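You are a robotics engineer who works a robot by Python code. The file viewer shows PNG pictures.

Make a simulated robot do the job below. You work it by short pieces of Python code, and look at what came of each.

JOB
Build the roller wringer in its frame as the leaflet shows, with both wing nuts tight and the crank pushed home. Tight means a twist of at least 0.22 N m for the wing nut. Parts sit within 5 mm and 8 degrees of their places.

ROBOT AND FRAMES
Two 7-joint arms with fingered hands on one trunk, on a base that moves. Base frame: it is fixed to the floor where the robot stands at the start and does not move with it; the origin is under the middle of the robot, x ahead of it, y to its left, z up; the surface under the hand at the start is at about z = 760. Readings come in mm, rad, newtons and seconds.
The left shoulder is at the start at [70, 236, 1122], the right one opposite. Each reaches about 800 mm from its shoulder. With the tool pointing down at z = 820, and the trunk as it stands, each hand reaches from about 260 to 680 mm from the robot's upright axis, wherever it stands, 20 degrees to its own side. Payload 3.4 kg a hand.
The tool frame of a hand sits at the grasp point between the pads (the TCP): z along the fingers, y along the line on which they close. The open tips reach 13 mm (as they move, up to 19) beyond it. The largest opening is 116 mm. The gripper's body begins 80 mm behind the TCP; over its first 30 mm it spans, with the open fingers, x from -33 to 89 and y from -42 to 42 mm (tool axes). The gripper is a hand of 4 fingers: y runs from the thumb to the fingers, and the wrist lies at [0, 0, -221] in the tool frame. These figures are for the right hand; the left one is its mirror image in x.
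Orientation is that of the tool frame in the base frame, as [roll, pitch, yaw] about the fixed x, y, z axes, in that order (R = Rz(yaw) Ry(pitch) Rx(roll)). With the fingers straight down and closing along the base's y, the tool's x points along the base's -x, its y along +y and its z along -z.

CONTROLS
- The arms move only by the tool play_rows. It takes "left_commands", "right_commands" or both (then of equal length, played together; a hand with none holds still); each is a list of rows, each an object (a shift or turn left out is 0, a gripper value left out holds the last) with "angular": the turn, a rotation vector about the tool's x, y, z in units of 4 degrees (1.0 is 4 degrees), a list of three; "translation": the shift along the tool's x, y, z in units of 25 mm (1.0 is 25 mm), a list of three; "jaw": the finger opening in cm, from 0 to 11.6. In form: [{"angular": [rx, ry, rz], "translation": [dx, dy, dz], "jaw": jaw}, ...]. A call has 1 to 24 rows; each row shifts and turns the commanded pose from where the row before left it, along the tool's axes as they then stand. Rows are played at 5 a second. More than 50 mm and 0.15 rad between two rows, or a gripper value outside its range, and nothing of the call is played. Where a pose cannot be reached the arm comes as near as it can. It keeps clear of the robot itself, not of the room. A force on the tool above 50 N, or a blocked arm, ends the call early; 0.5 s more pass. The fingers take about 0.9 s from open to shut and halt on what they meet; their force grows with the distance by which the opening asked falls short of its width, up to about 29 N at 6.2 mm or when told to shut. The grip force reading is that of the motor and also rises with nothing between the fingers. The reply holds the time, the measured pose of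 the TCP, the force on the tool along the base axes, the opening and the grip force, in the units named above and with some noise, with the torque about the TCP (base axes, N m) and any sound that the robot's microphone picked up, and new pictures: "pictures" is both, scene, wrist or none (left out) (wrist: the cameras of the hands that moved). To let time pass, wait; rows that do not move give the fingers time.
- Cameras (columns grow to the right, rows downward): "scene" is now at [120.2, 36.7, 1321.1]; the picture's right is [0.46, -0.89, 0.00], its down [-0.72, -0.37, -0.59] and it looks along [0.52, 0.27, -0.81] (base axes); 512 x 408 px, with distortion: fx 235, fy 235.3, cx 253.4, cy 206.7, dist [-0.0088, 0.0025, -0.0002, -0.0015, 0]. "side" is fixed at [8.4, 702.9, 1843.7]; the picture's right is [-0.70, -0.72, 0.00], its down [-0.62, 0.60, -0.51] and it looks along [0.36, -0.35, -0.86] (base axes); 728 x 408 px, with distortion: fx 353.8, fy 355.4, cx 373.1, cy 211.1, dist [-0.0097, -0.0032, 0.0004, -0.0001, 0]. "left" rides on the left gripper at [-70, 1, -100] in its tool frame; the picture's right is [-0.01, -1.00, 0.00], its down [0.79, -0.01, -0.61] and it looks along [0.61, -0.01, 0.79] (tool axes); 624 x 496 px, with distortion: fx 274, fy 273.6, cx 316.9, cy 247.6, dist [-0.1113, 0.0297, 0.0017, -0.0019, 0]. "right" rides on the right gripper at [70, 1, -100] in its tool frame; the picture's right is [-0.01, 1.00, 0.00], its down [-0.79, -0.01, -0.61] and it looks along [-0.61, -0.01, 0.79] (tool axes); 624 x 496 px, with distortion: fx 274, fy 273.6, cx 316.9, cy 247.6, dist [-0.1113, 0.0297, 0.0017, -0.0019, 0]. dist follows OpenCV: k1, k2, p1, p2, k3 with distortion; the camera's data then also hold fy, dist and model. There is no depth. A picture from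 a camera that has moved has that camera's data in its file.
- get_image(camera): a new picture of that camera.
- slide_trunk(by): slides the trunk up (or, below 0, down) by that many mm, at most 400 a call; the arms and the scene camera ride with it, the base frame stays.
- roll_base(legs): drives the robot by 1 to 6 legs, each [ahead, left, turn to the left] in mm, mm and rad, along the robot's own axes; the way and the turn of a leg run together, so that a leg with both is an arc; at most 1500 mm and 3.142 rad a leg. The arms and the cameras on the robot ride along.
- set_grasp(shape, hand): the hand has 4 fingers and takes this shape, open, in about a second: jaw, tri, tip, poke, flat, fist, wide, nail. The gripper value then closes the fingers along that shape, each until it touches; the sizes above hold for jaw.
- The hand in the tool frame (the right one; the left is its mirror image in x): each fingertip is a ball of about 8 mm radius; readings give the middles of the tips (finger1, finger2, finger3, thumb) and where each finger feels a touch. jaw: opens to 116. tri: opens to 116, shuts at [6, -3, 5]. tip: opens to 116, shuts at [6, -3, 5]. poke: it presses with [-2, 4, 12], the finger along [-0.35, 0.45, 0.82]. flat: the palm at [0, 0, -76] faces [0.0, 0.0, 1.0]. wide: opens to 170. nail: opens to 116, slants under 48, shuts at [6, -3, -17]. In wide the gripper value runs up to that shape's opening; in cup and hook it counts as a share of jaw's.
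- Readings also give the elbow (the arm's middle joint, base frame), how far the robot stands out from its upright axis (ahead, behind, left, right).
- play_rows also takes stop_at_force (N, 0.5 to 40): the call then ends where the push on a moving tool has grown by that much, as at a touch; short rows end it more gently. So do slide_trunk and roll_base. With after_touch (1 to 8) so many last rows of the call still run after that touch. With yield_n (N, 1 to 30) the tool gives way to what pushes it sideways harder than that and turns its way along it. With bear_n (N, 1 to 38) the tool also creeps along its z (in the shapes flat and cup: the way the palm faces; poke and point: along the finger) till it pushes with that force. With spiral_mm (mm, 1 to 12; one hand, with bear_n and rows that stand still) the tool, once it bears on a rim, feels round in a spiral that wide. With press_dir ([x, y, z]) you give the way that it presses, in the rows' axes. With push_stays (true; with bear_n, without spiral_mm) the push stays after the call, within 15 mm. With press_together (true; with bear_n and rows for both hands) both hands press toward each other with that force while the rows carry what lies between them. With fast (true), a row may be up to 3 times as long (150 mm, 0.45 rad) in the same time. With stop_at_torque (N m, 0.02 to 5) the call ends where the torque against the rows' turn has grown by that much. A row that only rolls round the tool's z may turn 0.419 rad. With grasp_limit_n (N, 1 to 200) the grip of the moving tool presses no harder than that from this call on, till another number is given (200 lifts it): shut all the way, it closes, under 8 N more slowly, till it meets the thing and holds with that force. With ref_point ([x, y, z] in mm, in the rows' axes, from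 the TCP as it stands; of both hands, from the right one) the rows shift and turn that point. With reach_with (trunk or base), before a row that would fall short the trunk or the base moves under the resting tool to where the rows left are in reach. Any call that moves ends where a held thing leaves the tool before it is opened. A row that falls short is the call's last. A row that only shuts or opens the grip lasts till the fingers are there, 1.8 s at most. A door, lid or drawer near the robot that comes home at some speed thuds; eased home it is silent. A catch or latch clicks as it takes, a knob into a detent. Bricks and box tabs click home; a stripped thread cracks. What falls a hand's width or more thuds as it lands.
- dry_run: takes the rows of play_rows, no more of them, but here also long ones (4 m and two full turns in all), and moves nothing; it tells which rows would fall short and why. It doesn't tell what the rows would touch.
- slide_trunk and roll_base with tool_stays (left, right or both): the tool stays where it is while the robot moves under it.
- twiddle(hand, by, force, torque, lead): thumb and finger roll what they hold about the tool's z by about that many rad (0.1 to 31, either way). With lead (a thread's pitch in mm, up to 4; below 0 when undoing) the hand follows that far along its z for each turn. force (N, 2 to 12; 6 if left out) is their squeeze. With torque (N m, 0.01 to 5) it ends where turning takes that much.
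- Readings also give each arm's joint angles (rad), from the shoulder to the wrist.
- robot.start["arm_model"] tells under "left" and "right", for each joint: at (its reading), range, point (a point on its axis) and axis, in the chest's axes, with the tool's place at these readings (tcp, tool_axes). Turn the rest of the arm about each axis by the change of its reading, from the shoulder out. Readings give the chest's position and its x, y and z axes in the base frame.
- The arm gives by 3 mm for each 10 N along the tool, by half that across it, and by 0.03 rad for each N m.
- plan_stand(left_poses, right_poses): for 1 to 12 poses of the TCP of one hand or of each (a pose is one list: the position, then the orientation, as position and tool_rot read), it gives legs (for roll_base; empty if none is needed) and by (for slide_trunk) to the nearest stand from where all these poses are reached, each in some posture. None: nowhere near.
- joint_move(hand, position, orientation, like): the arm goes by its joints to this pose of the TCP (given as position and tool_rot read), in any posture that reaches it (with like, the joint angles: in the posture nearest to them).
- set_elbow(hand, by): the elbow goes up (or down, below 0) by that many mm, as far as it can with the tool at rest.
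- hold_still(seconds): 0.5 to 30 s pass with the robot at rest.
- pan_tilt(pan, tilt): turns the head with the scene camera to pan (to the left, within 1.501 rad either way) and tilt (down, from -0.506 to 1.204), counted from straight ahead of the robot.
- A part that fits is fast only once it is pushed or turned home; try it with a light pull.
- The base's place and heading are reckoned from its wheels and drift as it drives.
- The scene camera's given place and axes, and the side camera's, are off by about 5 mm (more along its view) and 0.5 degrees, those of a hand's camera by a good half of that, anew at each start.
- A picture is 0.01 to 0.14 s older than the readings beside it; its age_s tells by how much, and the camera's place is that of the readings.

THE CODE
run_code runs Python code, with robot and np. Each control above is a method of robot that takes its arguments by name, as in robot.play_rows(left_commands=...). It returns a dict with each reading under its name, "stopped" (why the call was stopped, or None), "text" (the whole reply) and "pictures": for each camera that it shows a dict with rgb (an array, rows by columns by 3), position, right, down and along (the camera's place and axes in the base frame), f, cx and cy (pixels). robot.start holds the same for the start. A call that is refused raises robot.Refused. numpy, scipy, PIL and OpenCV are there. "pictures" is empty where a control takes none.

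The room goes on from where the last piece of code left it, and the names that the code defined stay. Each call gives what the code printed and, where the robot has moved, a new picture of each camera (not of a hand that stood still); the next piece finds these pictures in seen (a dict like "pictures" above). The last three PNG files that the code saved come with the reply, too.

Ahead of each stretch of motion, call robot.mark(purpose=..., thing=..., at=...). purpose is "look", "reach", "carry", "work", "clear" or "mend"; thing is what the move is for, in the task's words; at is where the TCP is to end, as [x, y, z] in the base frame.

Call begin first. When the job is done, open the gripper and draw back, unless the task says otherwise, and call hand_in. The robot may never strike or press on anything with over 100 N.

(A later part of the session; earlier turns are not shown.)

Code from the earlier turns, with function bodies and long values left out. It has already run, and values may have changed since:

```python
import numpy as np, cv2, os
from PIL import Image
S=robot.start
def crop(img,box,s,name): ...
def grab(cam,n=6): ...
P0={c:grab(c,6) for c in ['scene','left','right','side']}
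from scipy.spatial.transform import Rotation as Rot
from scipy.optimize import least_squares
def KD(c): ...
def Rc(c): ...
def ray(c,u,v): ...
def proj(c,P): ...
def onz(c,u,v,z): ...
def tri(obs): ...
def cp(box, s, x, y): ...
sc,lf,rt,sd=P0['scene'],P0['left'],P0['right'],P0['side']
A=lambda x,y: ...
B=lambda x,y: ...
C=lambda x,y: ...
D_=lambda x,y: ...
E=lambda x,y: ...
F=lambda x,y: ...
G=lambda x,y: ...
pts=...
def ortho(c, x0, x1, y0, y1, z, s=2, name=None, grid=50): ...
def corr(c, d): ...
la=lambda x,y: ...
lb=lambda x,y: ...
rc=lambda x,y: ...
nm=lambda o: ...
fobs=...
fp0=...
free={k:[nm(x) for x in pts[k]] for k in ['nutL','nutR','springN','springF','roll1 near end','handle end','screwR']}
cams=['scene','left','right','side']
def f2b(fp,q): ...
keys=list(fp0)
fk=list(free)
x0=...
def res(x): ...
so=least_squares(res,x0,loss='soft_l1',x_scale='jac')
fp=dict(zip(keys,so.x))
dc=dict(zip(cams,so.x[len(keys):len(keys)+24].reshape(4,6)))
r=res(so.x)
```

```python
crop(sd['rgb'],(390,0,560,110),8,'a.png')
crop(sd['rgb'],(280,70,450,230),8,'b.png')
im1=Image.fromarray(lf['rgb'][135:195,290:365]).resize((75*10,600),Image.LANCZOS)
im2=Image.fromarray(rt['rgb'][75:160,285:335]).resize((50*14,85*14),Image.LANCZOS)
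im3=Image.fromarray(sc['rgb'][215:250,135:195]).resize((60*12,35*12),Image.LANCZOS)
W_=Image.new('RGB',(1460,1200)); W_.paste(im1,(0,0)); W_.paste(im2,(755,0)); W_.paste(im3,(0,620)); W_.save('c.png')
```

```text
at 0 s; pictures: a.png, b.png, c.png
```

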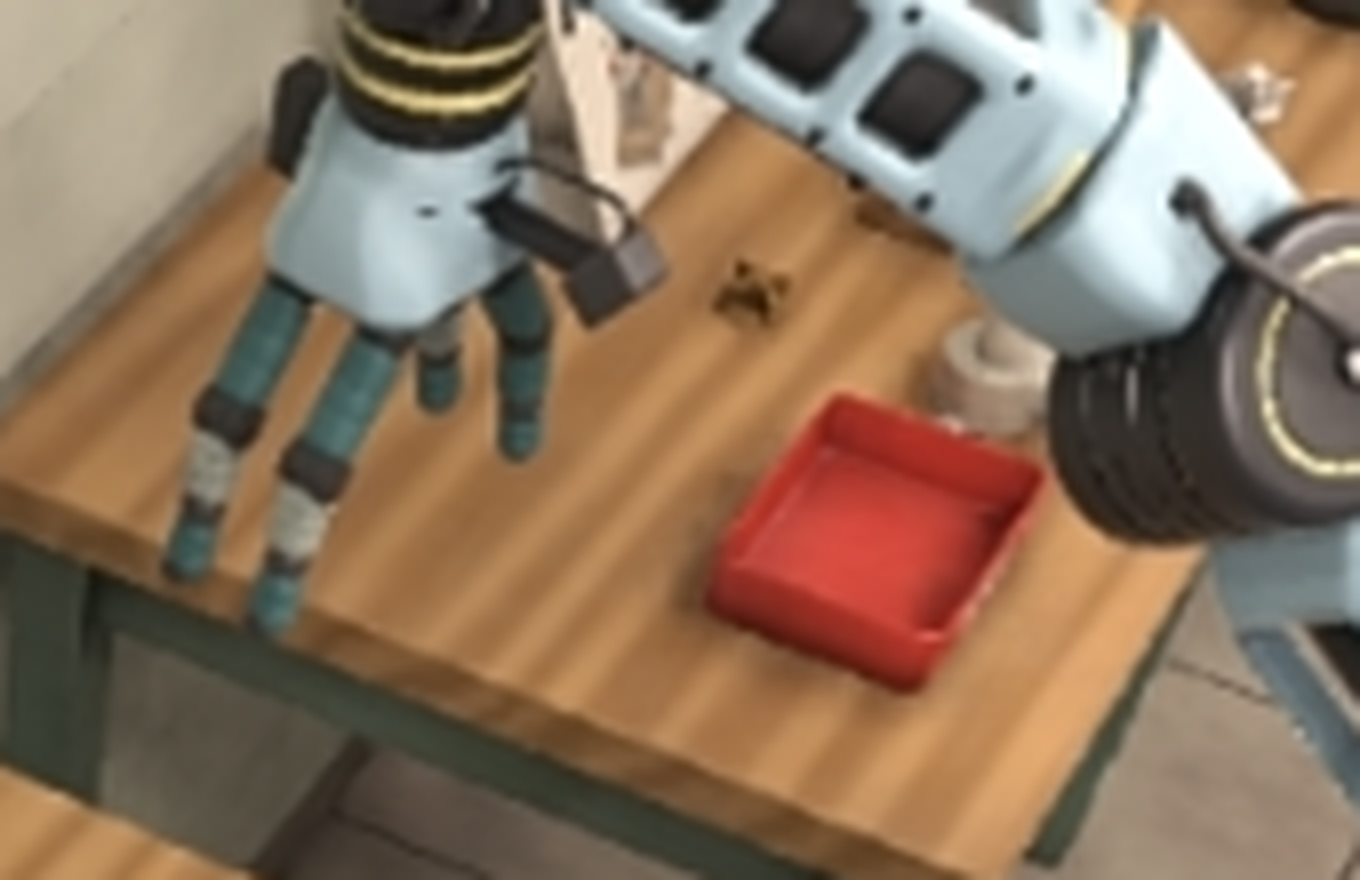

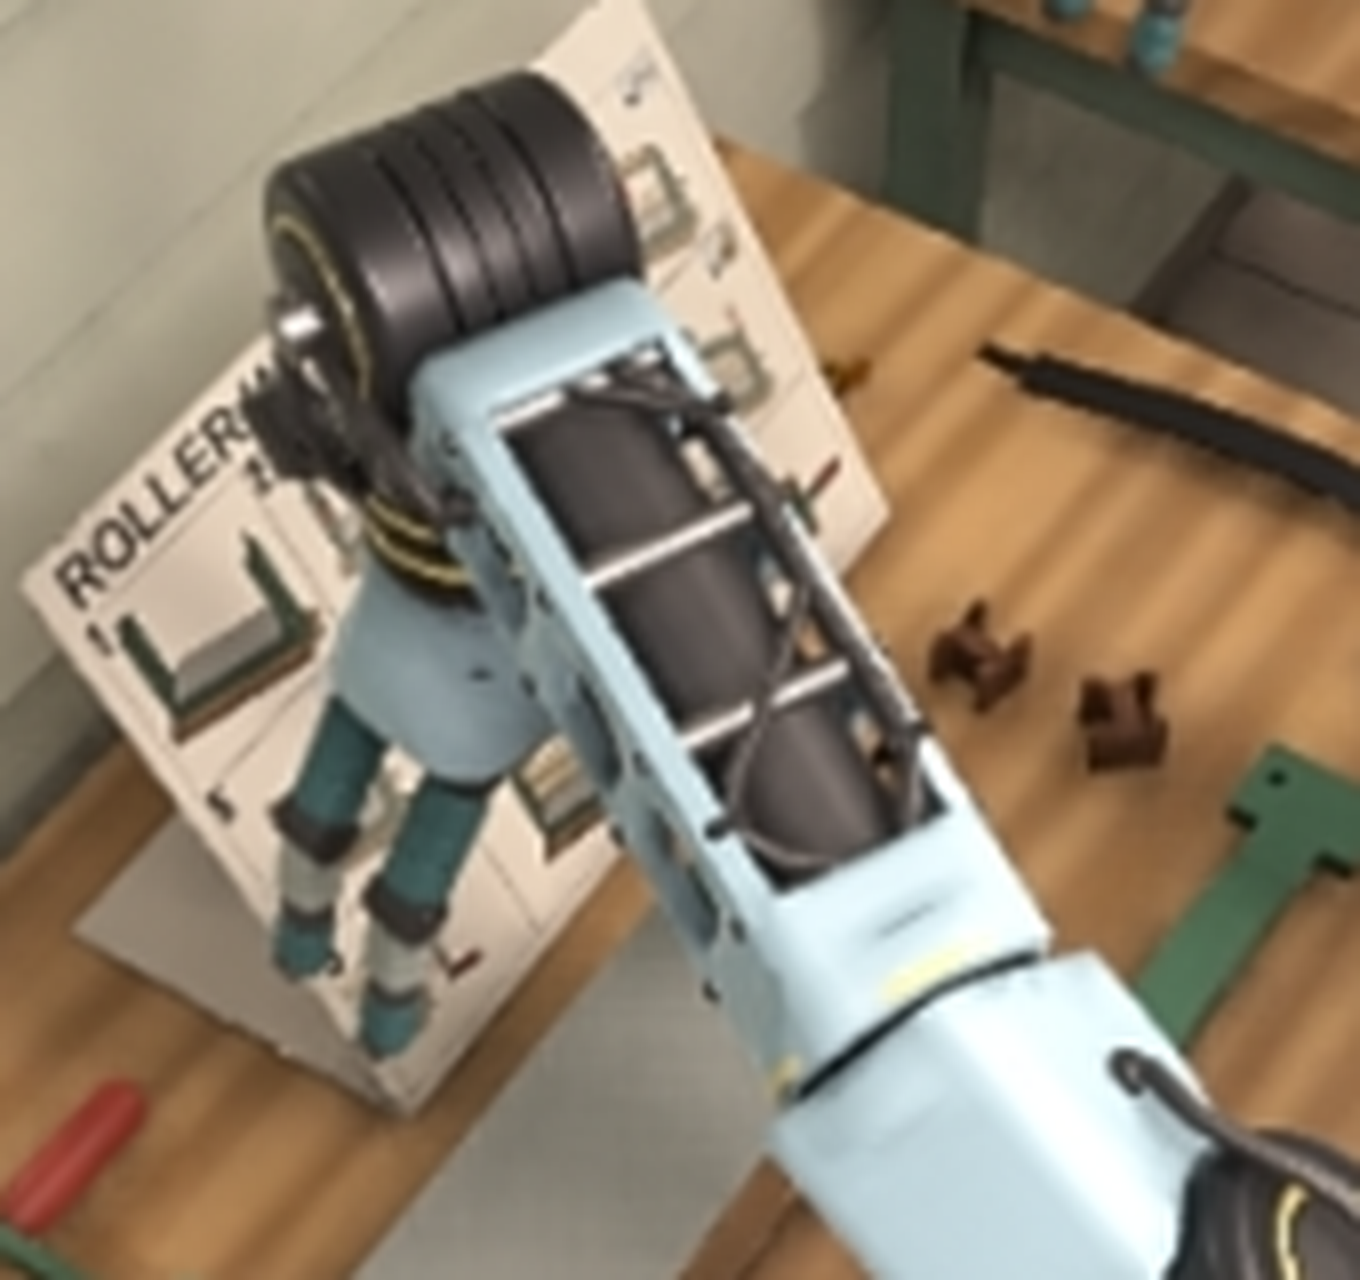

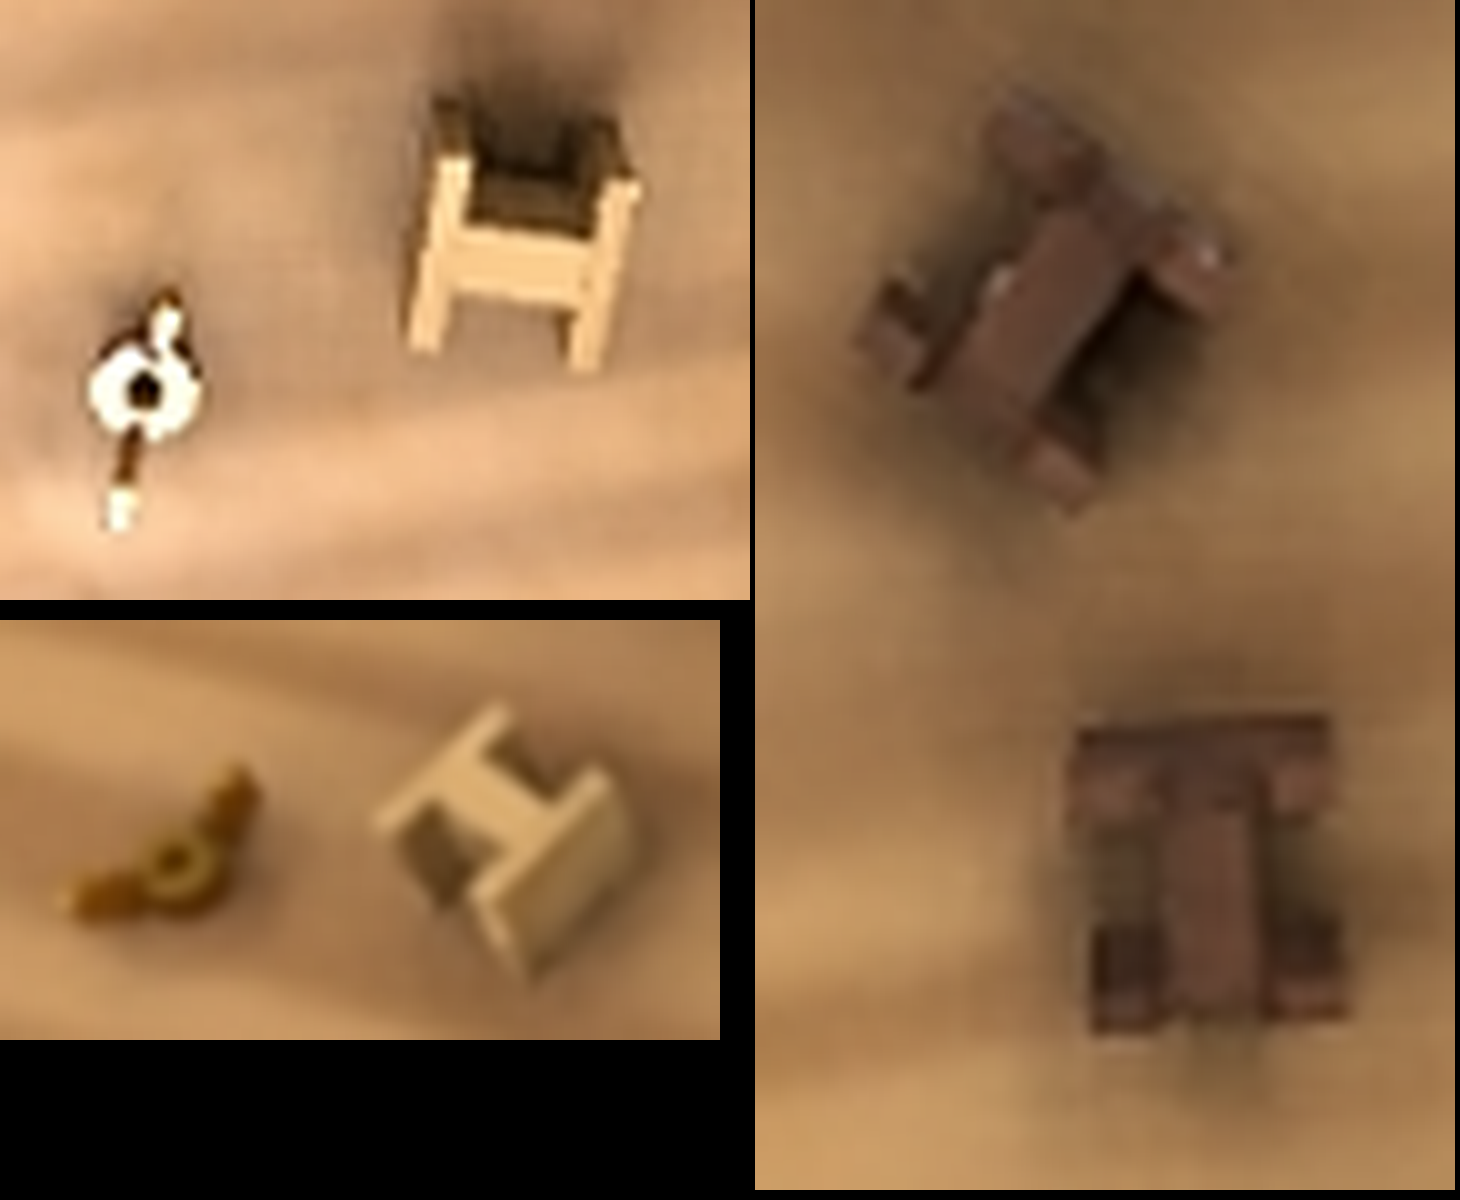

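```python
CC={c:corr(P0[c],dc[c]) for c in cams}
rd=lambda x,y:('right',)+cp((285,75),14,x-755,y)
ld=lambda x,y:('left',)+cp((290,135),10,x,y)
s3=lambda x,y:('scene',)+cp((135,215),12,x,y-620)
def fitmodel(obs,p0,cams_,fixed={},prior={},verbose=True):
    ks=list(p0)
    def rs(x):
        p=dict(zip(ks,x)); p.update(fixed); r=[]
        for o,e,*sfx in obs:
            sfx=sfx[0] if sfx else ''
            q=np.array(eval(e,{'np':np},p),float)
            P=f2b(dict(cx=p['x'+sfx],cy=p['y'+sfx],yaw=p['yaw'+sfx]),q)
            r+=list(proj(cams_[o[0]],P)-o[1:])
        for k,(m,s) in prior.items(): r.append((p[k]-m)/s*0.4)
        return np.array(r)
    so=least_squares(rs,[p0[k] for k in ks],loss='soft_l1',f_scale=0.5,x_scale='jac')
    p=dict(zip(ks,so.x))
    if verbose: print({k:round(float(v),3) for k,v in p.items()}); print('res',np.round(rs(so.x),1))
    p.update(fixed); return p
ob=[(lb(1160,405),'-a,b,H','1'),(lb(1197,375),'-a+ft,b,H','1'),(lb(1230,540),'-a,-b,H','1'),(lb(1262,512),'-a+ft,-b,H','1'),(lb(1390,205),'a,b,H','1'),(lb(1350,237),'a-ft,b,H','1'),
(lb(1450,352),'a,-b,H','1'),(lb(1412,388),'a-ft,-b,H','1'),(lb(1037,405),'-a,b,z0','1'),(lb(1103,535),'-a,-b,z0','1'),(lb(1202,262),'a-ft,b,z0','1'),(lb(1180,437),'-a,e,H','1'),(lb(1213,520),'-a,-e,H','1'),
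(lb(1168,490),'-a,-e,h','1'),(lb(1152,452),'-a,e,h','1'),
(rd(1235,265),'-a,b,H','1'),(rd(1203,315),'-a+ft,b,H','1'),(rd(1020,90),'-a,-b,H','1'),(rd(990,135),'-a+ft,-b,H','1'),(rd(1075,515),'a,b,H','1'),(rd(1105,470),'a-ft,b,H','1'),(rd(852,345),'a,-b,H','1'),(rd(882,305),'a-ft,-b,H','1'),
(rd(1068,775),'-a,-b,H','2'),(rd(1335,765),'-a,b,H','2'),(rd(1093,1035),'a,-b,H','2'),(rd(1347,1018),'a,b,H','2'),(rd(1080,733),'-a,-b,z0','2'),(rd(1330,718),'-a,b,z0','2')]
pD=fitmodel(ob,dict(x1=500,y1=-35,yaw1=-0.55,x2=573,y2=-12,yaw2=0.05,a=19,b=17,ft=6,H=790,h=780,e=8,z0=756),CC)
ob=[(ld(440,153),'a,b,H','2'),(ld(410,348),'a,-b,H','2'),(ld(440,353),'a-ft,-b,H','2'),(ld(473,160),'a-ft,b,H','2'),(ld(640,183),'-a,b,H','2'),(ld(598,372),'-a,-b,H','2'),(ld(568,368),'-a+ft,-b,H','2'),(ld(608,178),'-a+ft,b,H','2'),
(ld(462,222),'a-ft,w,H','2'),(ld(595,243),'-a+ft,w,H','2'),(ld(452,288),'a-ft,-w,H','2'),(ld(582,305),'-a+ft,-w,H','2'),(ld(435,100),'a,b,z0','2'),(ld(612,122),'-a,b,z0','2'),
(s3(500,703),'a,b,H','2'),(s3(370,822),'a,-b,H','2'),(s3(612,783),'-a,b,H','2'),(s3(483,908),'-a,-b,H','2'),(s3(532,980),'-a,-b,z0','2'),(s3(645,855),'-a,b,z0','2'),
(nm(D_(330,220)),'-a,-b,H','1'),(nm(D_(455,185)),'-a,b,H','1'),(nm(D_(377,363)),'a,-b,H','1'),(nm(D_(500,330)),'a,b,H','1'),(nm(D_(490,192)),'-a,b,z0','1'),(nm(D_(523,325)),'a,b,z0','1'),
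(nm(B(1002,644)),'a,b,H','1'),(nm(B(1083,662)),'a,-b,H','1'),(nm(B(1000,718)),'-a,b,H','1'),(nm(B(1088,738)),'-a,-b,H','1')]
ob=[(o,e.replace('b,','B_,').replace('w,','W_,'),s) if s=='2' else (o,e,s) for o,e,s in ob]
ob=[(o,e.replace('B_','(-b)').replace('W_','(-w)'),s) for o,e,s in ob]
pL=fitmodel(ob,dict(x1=412,y1=-175,yaw1=0.2,x2=305,y2=365,yaw2=1.45,a=19,b=17,ft=6,H=795,w=6,z0=756),CC)
```

```text
{'x1': 496.225, 'y1': -32.875, 'yaw1': -0.647, 'x2': 571.663, 'y2': -12.279, 'yaw2': 0.052, 'a': 17.537, 'b': 17.32, 'ft': 5.704, 'H': 786.064, 'h': 777.853, 'e': 7.048, 'z0': 756.349}
res [ 0.2  0.1 -0.2  0.1 -0.1  0.2 -0.   0.2  0.1 -0.2 -0.   0.3 -0.   0.4 -0.2  0.   0.1  0.6  0.3  0.3 -0.2 -0.3  0.3  1.2 -0.4 -2.2  0.7  1.5 -0.7
 -0.6  0.1  1.3  0.5  0.4 -0.5  1.  -0.2  0.7  0.  -0.1 -0.3  0.5  0.2  0.  -0.1  0.2  0.6  0.4 -0.2  0.   0.2  0.  -0.3  0.2  0.1 -0.4 -0.3 -0.3]
{'x1': 412.853, 'y1': -171.517, 'yaw1': 0.186, 'x2': 303.145, 'y2': 360.443, 'yaw2': 1.448, 'a': 17.334, 'b': 18.102, 'ft': 5.339, 'H': 792.064, 'w': 6.0, 'z0': 758.363}
res [ 0.3  0.1  0.1  0.  -0.1 -0.1  0.  -0.1 -0.3 -0.1 -0.1  0.1  0.   0.1 -0.1 -0.  -0.   0.3 -0.1  0.  -0.2  0.1 -0.1  0.2 -0.1 -0.2  0.5  0.2 -0.1
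  0.1  0.5 -0.   0.1 -0.1  0.7 -0.4  0.  -0.2  0.2  0.3 -0.4  0.2 -0.2  0.  -0.2 -0.1 -0.3 -0.1 -0.5 -0.   0.8  0.3 -1.  -0.6 -0.4  0.4 -0.1 -0.5
 -0.2  0.4]
at 0 s; pictures: none, as the robot has not moved
```

```python
AM=S['arm_model']
def fk(hand,q,chest=None):
    m=AM[hand]; T=np.eye(4); pts_=[]
    for i in range(7):
        p=np.array(m['point'][i]); a=np.array(m['axis'][i]); a=a/np.linalg.norm(a)
        pts_.append((T@np.r_[p,1])[:3])
        R=Rot.from_rotvec(a*(q[i]-m['at'][i])).as_matrix(); Ti=np.eye(4); Ti[:3,:3]=R; Ti[:3,3]=p-R@p; T=T@Ti
    p=(T@np.r_[m['tcp'],1])[:3]; R=T[:3,:3]@np.array(m['tool_axes']).T
    pts_=np.array(pts_)
    if chest is not None:
        c,Rch=chest; p=c+Rch@p; R=Rch@R; pts_=c+pts_@Rch.T
    return p,R,pts_
ST=dict(S)
def chest(): return np.array(ST['chest position']),np.array(ST['chest axes']).T
for h in ['left','right']:
    p,R,pp=fk(h,S[h+' joint angles'] if h+' joint angles' in S else S[h+'_joint angles'],chest()); print(h,p,S[h+'_position'],np.linalg.norm(pp[3]-pp[1]),np.linalg.norm(pp[5]-pp[3]))
robot.mark(purpose='reach',thing='dark bearing block',at=[572,-12,773])
r=robot.set_grasp(shape='tip',hand='right'); ST.update(r); print(r['text'])
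```

```text
left [ 401.2   403.92 1176.14] [403.0, 405.3, 1174.4] 275.062313483011 304.8722938943262
right [ 492.16  -13.46 1221.56] [492.9, -12.3, 1219.9] 275.0007514022773 304.80973129312616
time: 0.9
left_position: [402.5, 405.6, 1174.6]
left_tool_rot: [-3.14, -0.002, -3.139]
left_force: [-0.1, -0.2, 0.4]
left_moment: [-0.01, 0.0, -0.01]
left_opening: 115.9
left_grasp_force: 0.2
left_shape: jaw
left_fingertips: [[-18.9, 66.4, 5.4], [19.2, 66.4, 5.4], [18.6, -66.2, 4.8], [-19.4, -65.9, 4.7]]
left_joint angles: [-0.113, 2.227, 0.456, 1.503, 2.231, -1.859, 1.796]
left_elbow: [116.8, 443.5, 1293.7]
right_position: [492.6, -12.4, 1219.9]
right_tool_rot: [-3.139, 0.001, 3.14]
right_force: [0.4, 0.3, 0.3]
right_moment: [-0.01, -0.02, 0.02]
right_opening: 116.1
right_grasp_force: 0.2
right_shape: tip
right_fingertips: [[19.2, 66.7, 5.1], [-19.5, 65.9, 5.0], [-19.2, -65.5, 4.9], [18.7, -66.1, 5.6]]
right_joint angles: [2.32, -0.15, -1.913, 0.501, -0.813, 2.009, 2.264]
right_elbow: [269.0, -166.8, 1297.3]
trunk travel left (down, up): [-628.0, 312.0]
robot x, y, heading: [0.5, -4.7, 0.001]
stands out: [543.0, 263.0, 519.0, 294.0]
chest position: [3.9, 2.5, 1121.6]
chest axes: [[1.0, 0.0, -0.0024], [0.0, 1.0, -0.0015], [0.0024, 0.0015, 1.0]]
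head pan, tilt: [0.476, 0.939]
at 1 s; pictures: scene, side
```

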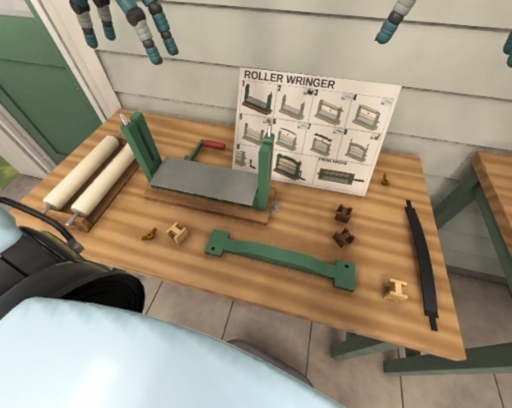

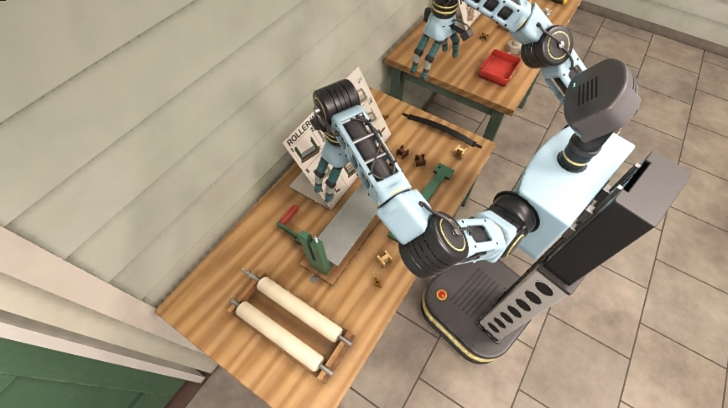

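```python
def Rm(rpy): return Rot.from_euler('xyz',rpy).as_matrix()
def pose(h): return np.array(ST[h+'_position'],float),Rm(ST[h+'_tool_rot'])
def Rt(hand,psi,t,cam='near'):
    psi=np.radians(psi); t=np.radians(t); d=np.array([np.cos(psi),np.sin(psi),0]); up=np.array([0,0,1.])
    z=np.sin(t)*d-np.cos(t)*up; xu=np.cos(t)*d+np.sin(t)*up
    c=-xu if cam=='near' else xu
    x=c if hand=='right' else -c
    return np.stack([x,np.cross(z,x),z],1)
def rv(Ra,Rb): return Rot.from_matrix(Ra.T@Rb).as_rotvec()
def dense(way,smooth=0):
    # way: list of (p,R); returns dense samples, corners rounded
    ps=[];qs=[]
    for (pa,Ra),(pb,Rb) in zip(way[:-1],way[1:]):
        w=rv(Ra,Rb); n=max(2,int(max(np.linalg.norm(pb-pa),np.linalg.norm(w)*300)/2))
        for s in np.arange(n)/n:
            ps.append(pa+(pb-pa)*s); qs.append(Rot.from_matrix(Ra@Rot.from_rotvec(w*s).as_matrix()).as_quat())
    ps.append(way[-1][0]); qs.append(Rot.from_matrix(way[-1][1]).as_quat())
    ps=np.array(ps,float); qs=np.array(qs)
    for i in range(1,len(qs)):
        if qs[i]@qs[i-1]<0: qs[i]*=-1
    if smooth and len(way)>2:
        k=int(smooth/2); N=len(ps); p2=ps.copy(); q2=qs.copy()
        for i in range(N):
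            m=min(k,i,N-1-i); p2[i]=ps[i-m:i+m+1].mean(0); q2[i]=qs[i-m:i+m+1].mean(0)
        ps=p2; qs=q2/np.linalg.norm(q2,axis=1)[:,None]
    return ps,Rot.from_quat(qs)
def sample(way,step=40,astep=0.13,n=None,smooth=40,ease=True):
    ps,rs=dense([(np.array(p,float),R) for p,R in way],smooth)
    dl=np.maximum(np.linalg.norm(np.diff(ps,axis=0),axis=1)/step,(rs[:-1].inv()*rs[1:]).magnitude()/astep)+1e-9
    cum=np.r_[0,np.cumsum(dl)]
    if n is None: n=max(1,int(np.ceil(cum[-1]+(1.0 if ease and cum[-1]>1.5 else 0)-1e-6)))
    w=np.ones(n)
    if ease and n>=3: w[0]=w[-1]=0.5
    s=np.cumsum(w)/w.sum()*cum[-1]
    from scipy.spatial.transform import Slerp
    s=np.minimum(s,cum[-1])
    P=np.stack([np.interp(s,cum,ps[:,i]) for i in range(3)],1); R=Slerp(cum,rs)(s).as_matrix()
    return list(zip(P,R))
def torows(start,poses,jaw=None):
    rows=[];p,R=start
    for i,(p2,R2) in enumerate(poses):
        r={'translation':(R.T@(p2-p)/25).round(5).tolist(),'angular':(np.degrees(rv(R,R2))/4).round(5).tolist()}
        if jaw is not None:
            j=jaw[i] if hasattr(jaw,'__len__') else jaw
            if j is not None: r['jaw']=float(j)/10
        rows.append(r); p,R=p2,R2
    return rows
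def plan(ways,jaw={},n=None,**kw):
    if n is None: n=max(len(sample([pose(h)]+w,**kw)) for h,w in ways.items())
    out={}
    for h,w in ways.items():
        j=jaw.get(h)
        out[h+'_commands']=torows(pose(h),sample([pose(h)]+w,n=n,**kw),j)
    return out
def show(r,hs=('left','right')):
    print('t',r.get('time'),'stopped:',r.get('stopped'))
    for h in hs:
        if h+'_position' in r:
            print(h,'p',r[h+'_position'],'rpy',np.degrees(r[h+'_tool_rot']).round(1),'F',r[h+'_force'],'M',r[h+'_moment'],'open',r[h+'_opening'],'g',r[h+'_grasp_force'])
            print('   q',r[h+'_joint angles'],'elbow',r[h+'_elbow'])
    known=('time','left_','right_','trunk travel','robot x','stands out','chest','head pan')
    for l in r['text'].split('\n'):
        if not l.startswith(known) or 'touch' in l or 'mean' in l: print('  >',l)
def play(cmds,quiet=False,**kw):
    n=len(next(iter(cmds.values())))
    k=int(np.ceil(n/24)); m=int(np.ceil(n/k))
    for i in range(0,n,m):
        r=robot.play_rows(**{a:b[i:i+m] for a,b in cmds.items()},**kw); ST.update(r)
        if r['stopped']: break
    if not quiet or r['stopped']: show(r,[a.split('_')[0] for a in cmds])
    return r
def dry(cmds):
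    n=len(next(iter(cmds.values())))
    if n>24:
        # merge rows in pairs
        c2={}
        for a,rows in cmds.items():
            p=np.zeros(3);R=np.eye(3);ps=[]
            for r in rows:
                p=p+R@(np.array(r.get('translation',[0,0,0]))*25); R=R@Rot.from_rotvec(np.radians(np.array(r.get('angular',[0,0,0]))*4)).as_matrix(); ps.append((p,R))
            idx=np.unique(np.linspace(0,n-1,24).round().astype(int))
            c2[a]=torows((np.zeros(3),np.eye(3)),[ps[i] for i in idx])
        cmds=c2
    r=robot.dry_run(**cmds); print(n,'rows;',r['text']); return r
PIN={'right':np.array([6,-3,5.]),'left':np.array([-6,-3,5.])}
def tcp(h,p,R,off=None): return (np.array(p,float)-R@(PIN[h] if off is None else off),R)
print(tri([(CC['scene'],)+cp((225,60),7,1240,182),(CC['right'],624-1-cp((50,160),5,1293,68)[0],496-1-cp((50,160),5,1293,68)[1])]))
print(tri([(CC['scene'],)+cp((225,60),7,107,55),(CC['right'],624-1-cp((50,160),5,66,287)[0],496-1-cp((50,160),5,66,287)[1]),(CC['side'],)+cp((280,70),8,22,583)]))
RL=Rt('left',53,40); RR=Rt('right',93,50)
d1=np.array([496.2,-32.9,772]); d2=np.array([571.7,-12.3,772])
wl=[(np.array([400,230,1100.]),Rt('left',130,5)),(np.array([430,30,1020.]),Rt('left',80,20)),tcp('left',d1+[-15,-20,70],RL)]
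wr=[(np.array([530,-150,1150.]),Rt('right',35,15)),(np.array([570,-290,960.]),RR)]
c=plan({'left':wl,'right':wr}); dry(c);
c=plan({'left':wl+[tcp('left',d1,RL)],'right':wr}); dry(c);
c=plan({'right':wr+[tcp('right',d2,RR)]}); dry(c);
```

```text
(array([ 817.93,  -18.55, 1022.99]), [[-0.0, -0.0], [-0.0, -0.0]])
(array([ 720.69,  393.24, 1020.51]), [[0.2, -0.1], [0.1, -0.4], [-0.1, -0.0]])
20 rows; left hand would fall short: row 11, 12, 13, 14, 15, 16, 17, 18, 19, 20 (row 11: joint 1, 2 at its end (1 is at the shoulder); short by 9.0 mm and 0.035 rad; another posture of the arm reaches the last pose; with reach_with the robot looks for a place from which the rows are in reach)
left fingertips at the last pose, as now bent (base frame): [[529.0, -103.0, 833.0], [547.0, -80.0, 858.0], [442.0, -1.0, 858.0], [424.0, -24.0, 833.0]]
right fingertips at the last pose, as now bent (base frame): [[504.0, -302.0, 942.0], [503.0, -278.0, 971.0], [635.0, -271.0, 971.0], [636.0, -295.0, 942.0]]
22 rows; left hand would fall short: row 11, 12, 13, 14, 15, 16, 17, 18, 19, 20, 22 (row 11: joint 2 at its end (1 is at the shoulder); short by 7.0 mm and 0.035 rad; another posture of the arm reaches the last pose; with reach_with the robot looks for a place from which the rows are in reach)
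left fingertips at the last pose, as now bent (base frame): [[545.0, -83.0, 764.0], [562.0, -60.0, 788.0], [457.0, 19.0, 788.0], [439.0, -4.0, 764.0]]
right fingertips at the last pose, as now bent (base frame): [[504.0, -302.0, 942.0], [503.0, -278.0, 971.0], [635.0, -271.0, 971.0], [636.0, -295.0, 942.0]]
23 rows; every row is in reach
right fingertips at the last pose, as now bent (base frame): [[503.0, -24.0, 763.0], [501.0, 1.0, 792.0], [633.0, 8.0, 792.0], [635.0, -17.0, 763.0]]
at 1 s; pictures: scene, side
```

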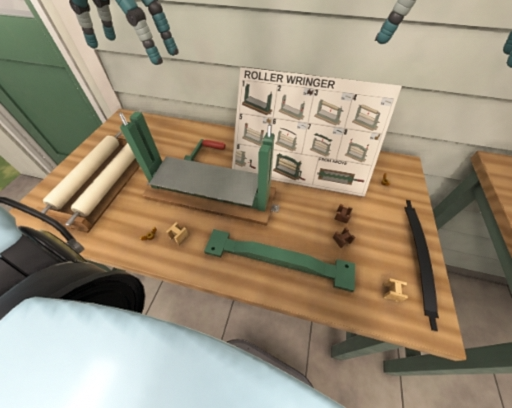

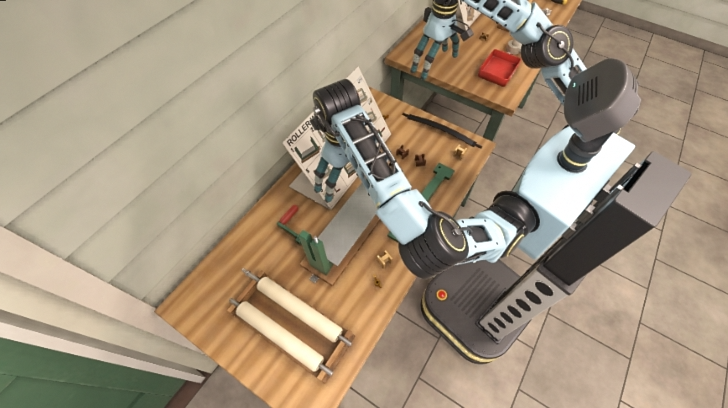

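```python
def jac(hand,q,ch):
    m=AM[hand]; T=np.eye(4); P_=[];A_=[]
    for i in range(7):
        p=np.array(m['point'][i]); a=np.array(m['axis'][i]); a=a/np.linalg.norm(a)
        P_.append(T[:3,:3]@p+T[:3,3]); A_.append(T[:3,:3]@a)
        th=q[i]-m['at'][i]; Kx=np.array([[0,-a[2],a[1]],[a[2],0,-a[0]],[-a[1],a[0],0]]); R=np.eye(3)+np.sin(th)*Kx+(1-np.cos(th))*Kx@Kx
        Ti=np.eye(4); Ti[:3,:3]=R; Ti[:3,3]=p-R@p; T=T@Ti
    p=T[:3,:3]@np.array(m['tcp'])+T[:3,3]; R=T[:3,:3]@np.array(m['tool_axes']).T
    c,Rch=ch; P_=c+np.array(P_)@Rch.T; A_=np.array(A_)@Rch.T; p=c+Rch@p; R=Rch@R
    return p,R,P_,np.vstack([np.cross(A_,p-P_).T/300,A_.T])
def ik(hand,p,R,q0,ch=None,it=80):
    ch=ch or chest(); lim=np.array(AM[hand]['range']); q=np.array(q0,float)
    for _ in range(it):
        pp,RR_,P_,J=jac(hand,q,ch); e=np.r_[(p-pp)/300,Rot.from_matrix(R@RR_.T).as_rotvec()]
        if np.linalg.norm(e)<5e-4: break
        dq=J.T@np.linalg.solve(J@J.T+2e-3*np.eye(6),e); dq*=min(1,0.4/np.abs(dq).max()); q=np.clip(q+dq,lim[:,0],lim[:,1])
    return q,np.linalg.norm(e),P_
def postures(hand,p,R,ch=None,N=40,top=6,pr=True):
    lim=np.array(AM[hand]['range']); rng=np.random.default_rng(0); out=[]
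    for _ in range(N):
        q,e,P_=ik(hand,p,R,rng.uniform(lim[:,0],lim[:,1]),ch)
        if e<2e-3: out.append((np.minimum(q-lim[:,0],lim[:,1]-q).min(),q,P_[3]))
    out.sort(key=lambda a:-a[0])
    if pr:
        for m,q,el in out[:top]: print('  margin %.2f'%m,q,'elbow',el.round())
        if not out: print('  none')
    return out
fp={k:float(v) for k,v in fp.items()}
FB=lambda n,u,z: f2b(fp,[n,u,z])
YAW=np.degrees(fp['yaw'])
for t in (20,30,40):
    print('left D1',t); postures('left',*tcp('left',d1,Rt('left',53,t)))
print('left post top'); postures('left',*tcp('left',FB(0,166.7,1030),Rt('left',YAW,30)))
print('left post seat'); postures('left',*tcp('left',FB(0,166.7,875),Rt('left',YAW,52)))
print('right D2'); postures('right',*tcp('right',d2,RR))
print('right post top'); postures('right',*tcp('right',FB(0,-166.7,1030),Rt('right',YAW,50)))
print('right post seat'); postures('right',*tcp('right',FB(0,-166.7,875),Rt('right',YAW,52)))
```

```text
left D1 20
  margin 0.29 [ 1.3  -0.11 -1.67  1.09 -2.07  1.59 -2.53] elbow [ 330.  179. 1047.]
  margin 0.24 [ 1.51 -0.16 -1.97  1.09 -1.73  1.41 -2.47] elbow [ 336.  167. 1094.]
  margin 0.12 [ 0.91 -0.18 -1.1   1.09 -2.75  1.83 -2.8 ] elbow [288. 163. 970.]
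  margin 0.11 [ 1.72 -0.29 -2.31  1.09  1.81 -1.18  0.66] elbow [ 327.  138. 1141.]
  margin 0.00 [ 0.64 -0.4  -0.64  1.09 -0.25 -1.85  0.02] elbow [236. 114. 939.]
  margin 0.00 [ 1.83 -0.4  -2.5   1.09 -1.07  1.06 -2.53] elbow [ 314.  114. 1162.]
left D1 30
  margin 0.19 [ 1.3  -0.21 -1.75  1.03 -2.16  1.66 -2.48] elbow [ 322.  153. 1047.]
  margin 0.11 [ 1.54 -0.29 -2.1   1.03 -1.74  1.45 -2.39] elbow [ 325.  134. 1098.]
  margin 0.03 [ 0.94 -0.24 -1.22  1.03 -2.83  1.85 -2.74] elbow [286. 146. 976.]
  margin 0.02 [ 0.69 -0.38 -0.83  1.03 -0.25 -1.86  0.14] elbow [242. 115. 944.]
  margin 0.01 [ 1.67 -0.39 -2.32  1.03  1.68 -1.31  0.75] elbow [ 317.  114. 1127.]
left D1 40
  margin 0.08 [ 1.28 -0.32 -1.84  0.92 -2.24  1.72 -2.44] elbow [ 309.  124. 1042.]
left post top
  margin 0.60 [ 1.23  1.85 -0.96  1.91  1.59 -1.3  -1.23] elbow [  26.  506. 1155.]
  margin 0.55 [ 1.85  1.79 -1.47  1.91  1.47 -1.45 -1.24] elbow [  39.  510. 1115.]
  margin 0.37 [-0.78  1.33  1.25  1.91  1.38 -1.56 -1.26] elbow [  51.  509. 1088.]
  margin 0.35 [-0.8   1.34  1.27  1.91 -1.76  1.55  1.89] elbow [  51.  509. 1090.]
  margin 0.35 [-0.38  1.28  0.93  1.91 -1.85  1.66  1.86] elbow [  66.  505. 1063.]
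  margin 0.30 [-0.86  1.34  1.31  1.91  1.4  -1.54 -1.25] elbow [  49.  509. 1093.]
left post seat
  margin 0.37 [-0.55  0.6   0.79  2.14  0.84 -1.03 -1.54] elbow [-24. 408. 929.]
  margin 0.37 [ 0.41  2.09 -1.12  2.14 -0.18 -0.29  0.54] elbow [  38.  487. 1231.]
  margin 0.37 [-0.74  0.74  0.81  2.14 -2.26  0.89  1.75] elbow [-40. 437. 970.]
  margin 0.37 [-0.67  0.7   0.8   2.14 -2.27  0.93  1.7 ] elbow [-35. 428. 955.]
  margin 0.34 [-0.82  0.8   0.83  2.14 -2.26  0.83  1.81] elbow [-44. 447. 987.]
  margin 0.26 [-0.89  0.84  0.86  2.14 -2.25  0.78  1.86] elbow [ -46.  455. 1003.]
right D2
  margin 0.76 [ 1.25  0.36 -1.69  0.88 -0.7   0.96  0.01] elbow [ 322. -305. 1034.]
  margin 0.75 [ 1.07  0.35 -1.28  0.88 -1.11  1.08  0.12] elbow [ 309. -302. 1000.]
  margin 0.74 [ 1.05  0.34 -1.25  0.88 -1.14  1.09  0.13] elbow [ 307. -302.  997.]
  margin 0.67 [ 0.91  0.27 -0.9   0.88 -1.47  1.23  0.17] elbow [ 295. -286.  971.]
  margin 0.59 [ 1.37  0.33 -1.97  0.88 -0.38  0.9  -0.1 ] elbow [ 331. -299. 1058.]
  margin 0.58 [ 1.38  0.33 -1.99  0.88 -0.36  0.9  -0.11] elbow [ 331. -298. 1059.]
right post top
  margin 0.00 [ 1.26 -0.38 -1.13  1.35 -2.86  1.69  2.65] elbow [ 308. -109. 1059.]
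  margin 0.00 [ 1.26 -0.38 -1.13  1.35 -2.86  1.69  2.65] elbow [ 308. -109. 1059.]
  margin 0.00 [ 1.26 -0.38 -1.13  1.35 -2.86  1.69  2.65] elbow [ 308. -109. 1059.]
  margin 0.00 [ 1.26 -0.38 -1.13  1.35 -2.86  1.69  2.65] elbow [ 308. -109. 1059.]
right post seat
  margin 0.10 [ 1.49 -0.3  -1.83  1.33  0.61 -1.3   0.11] elbow [ 323. -127. 1094.]
  margin 0.04 [ 1.59 -0.33 -1.92  1.33 -2.43  1.24 -2.96] elbow [ 321. -120. 1117.]
  margin 0.00 [ 1.53 -0.31 -1.87  1.33 -2.49  1.28 -3.  ] elbow [ 322. -125. 1104.]
  margin 0.00 [ 1.53 -0.31 -1.87  1.33 -2.49  1.28 -3.  ] elbow [ 322. -125. 1104.]
  margin 0.00 [ 1.53 -0.31 -1.87  1.33 -2.49  1.28 -3.  ] elbow [ 322. -125. 1104.]
  margin 0.00 [ 1.18 -0.27 -1.56  1.33 -2.86  1.42  2.99] elbow [ 308. -136. 1024.]
at 1 s; pictures: none, as the robot has not moved
```

```python
def overlay(c,box,s,lines=[],pts_=[],name='a.png',col=(255,0,0)):
    x0,y0,x1,y1=box
    im=np.array(Image.fromarray(c['rgb'][y0:y1,x0:x1]).resize((int((x1-x0)*s),int((y1-y0)*s)),Image.LANCZOS))
    tf=lambda uv:((uv-[x0,y0]+0.5)*s-0.5)
    for L in lines:
        L=np.array(L,float); D=np.concatenate([np.linspace(a,b,12) for a,b in zip(L[:-1],L[1:])])
        uv=tf(proj(c,D))
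        if np.abs(uv).max()<2e4: cv2.polylines(im,[(uv*16).round().astype(np.int32)],False,col,1,cv2.LINE_AA,4)
    for p in pts_:
        uv=tf(proj(c,np.array(p,float)))
        if np.abs(uv).max()<2e4: cv2.drawMarker(im,tuple(int(v) for v in uv.round()),(0,0,255),cv2.MARKER_CROSS,12,1)
    if name: Image.fromarray(im).save(name)
    return im
def boxl(x0,x1,y0,y1,z0,z1,f=lambda q:q):
    v=lambda *a:f(np.array(a,float))
    return [[v(x0,y0,z),v(x1,y0,z),v(x1,y1,z),v(x0,y1,z),v(x0,y0,z)] for z in (z0,z1)]+[[v(x,y,z0),v(x,y,z1)] for x in(x0,x1) for y in (y0,y1)]
overlay(CC['side'],(400,40,700,380),4,boxl(-30,150,-130,130,760,1180)+boxl(-263,263,-250,250,150,150),name='a.png')
crop(lf['rgb'],(330,150,624,420),4.5,'b.png')
crop(sc['rgb'],(0,250,512,408),2.8,'c.png')
```

```text
at 1 s; pictures: a.png, b.png, c.png
```

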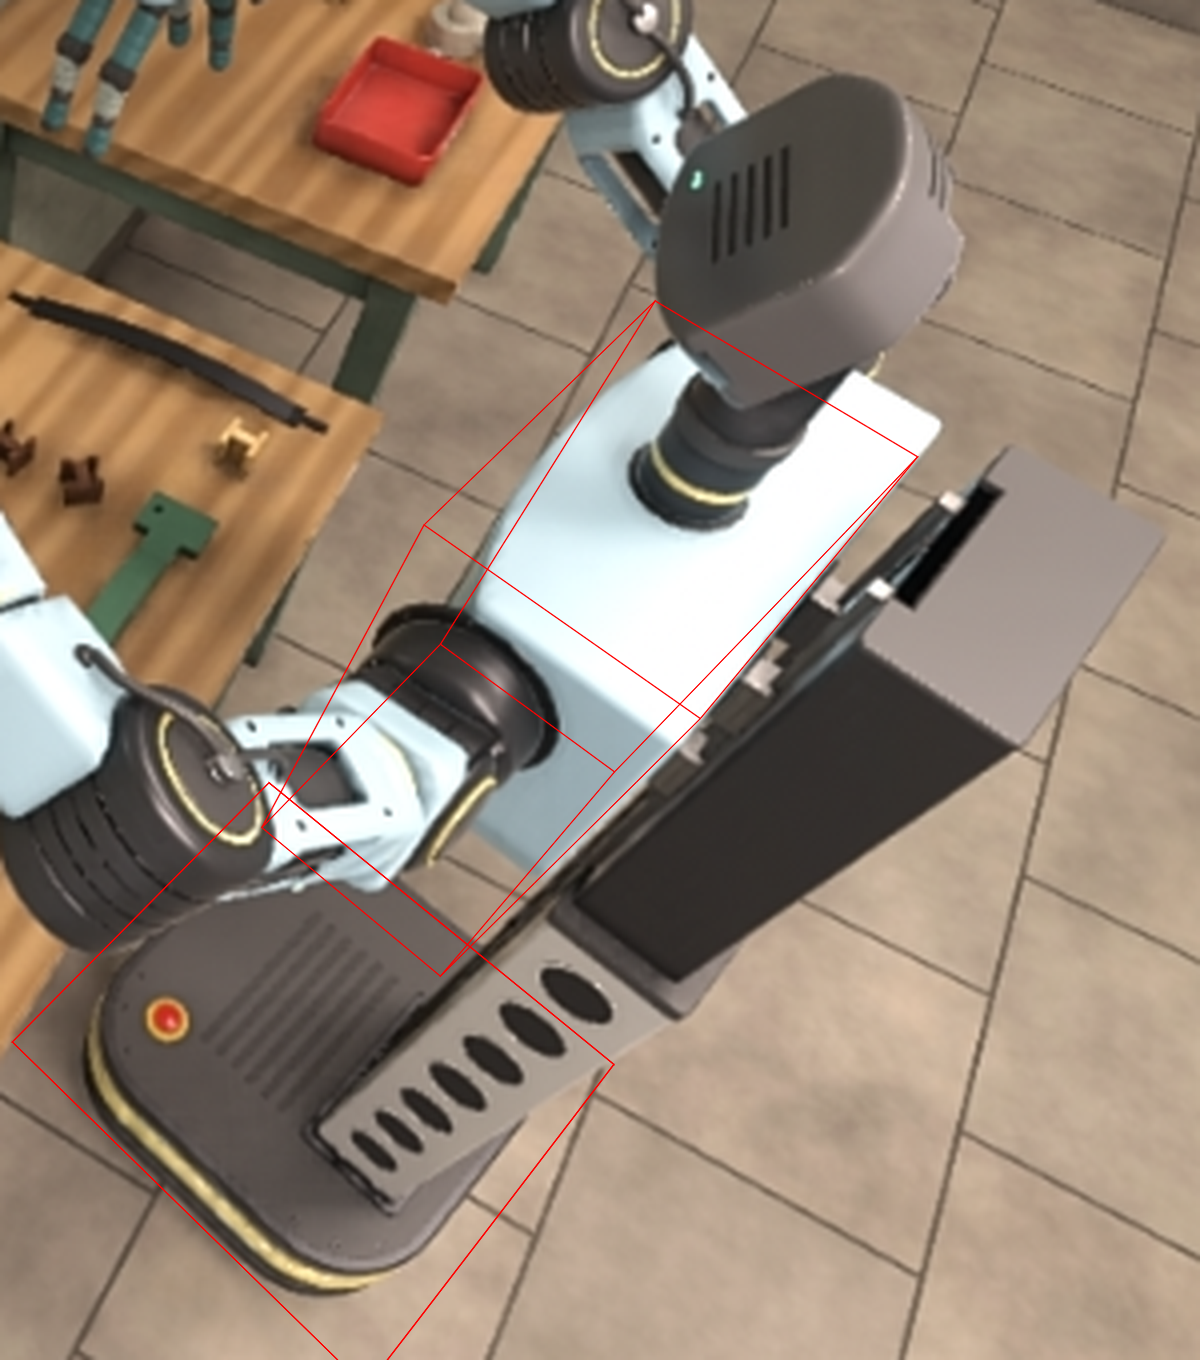

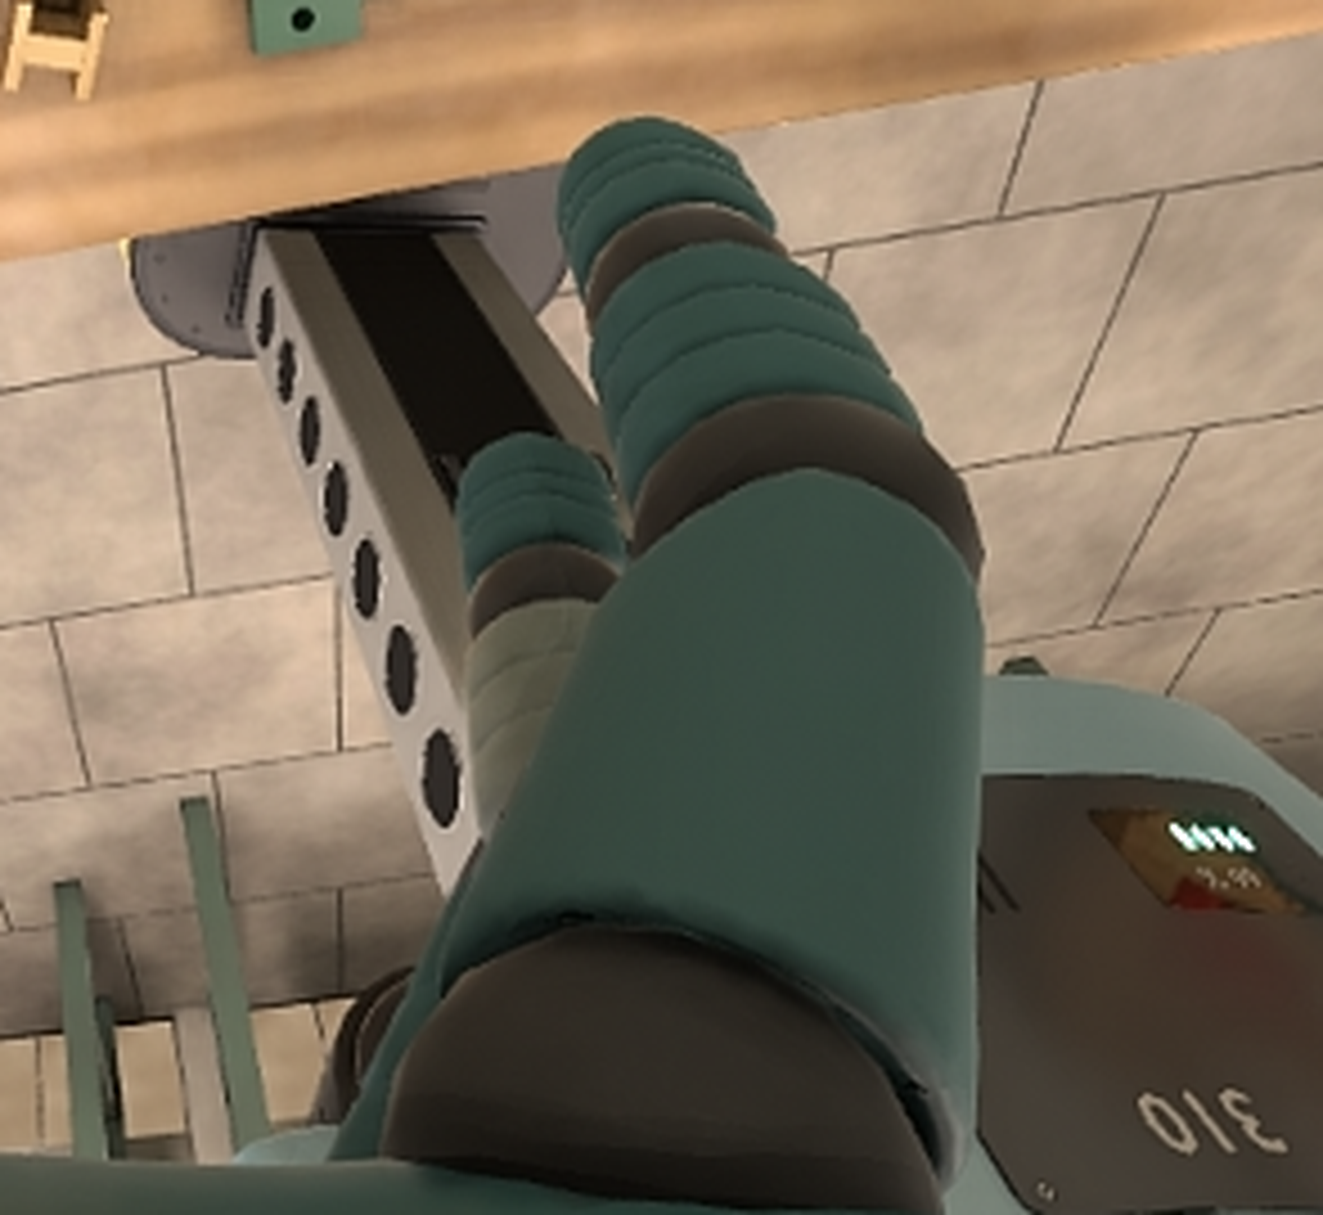

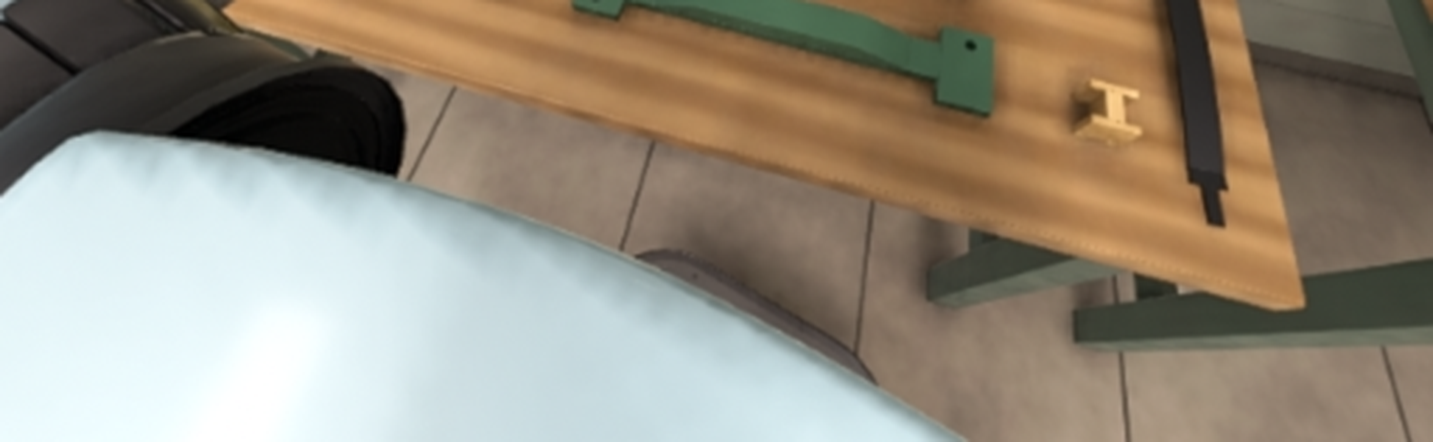

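```python
robot.mark(purpose='reach',thing='far dark bearing block',at=[575,-270,940])
wr=[(np.array([530,-150,1130.]),Rt('right',40,18)),(np.array([575,-270,940.]),RR)]
c=plan({'right':wr},jaw={'right':58}); dry(c)
r=play(c); print(r['right_fingertips'])
```

```text
16 rows; every row is in reach
right fingertips at the last pose, as now bent (base frame): [[509.0, -282.0, 922.0], [508.0, -258.0, 951.0], [640.0, -251.0, 951.0], [641.0, -275.0, 922.0]]
t 4.7 stopped: None
right p [576.8, -270.2, 938.2] rpy [-179.9   50.2  -86.9] F [-0.2, -0.1, -0.5] M [0.0, -0.03, 0.0] open 57.5 g 0.0
   q [1.546, 0.801, -1.689, 0.808, -0.611, 1.536, -0.119] elbow [281.7, -412.7, 1109.1]
  > right joints allow a turn about the tool's z of: [3.316, -2.967]
[[18.7, 37.4, 4.1], [-18.8, 37.4, 3.7], [-19.3, -37.0, 4.1], [19.5, -36.1, 4.4]]
at 5 s; pictures: scene, right, side
```

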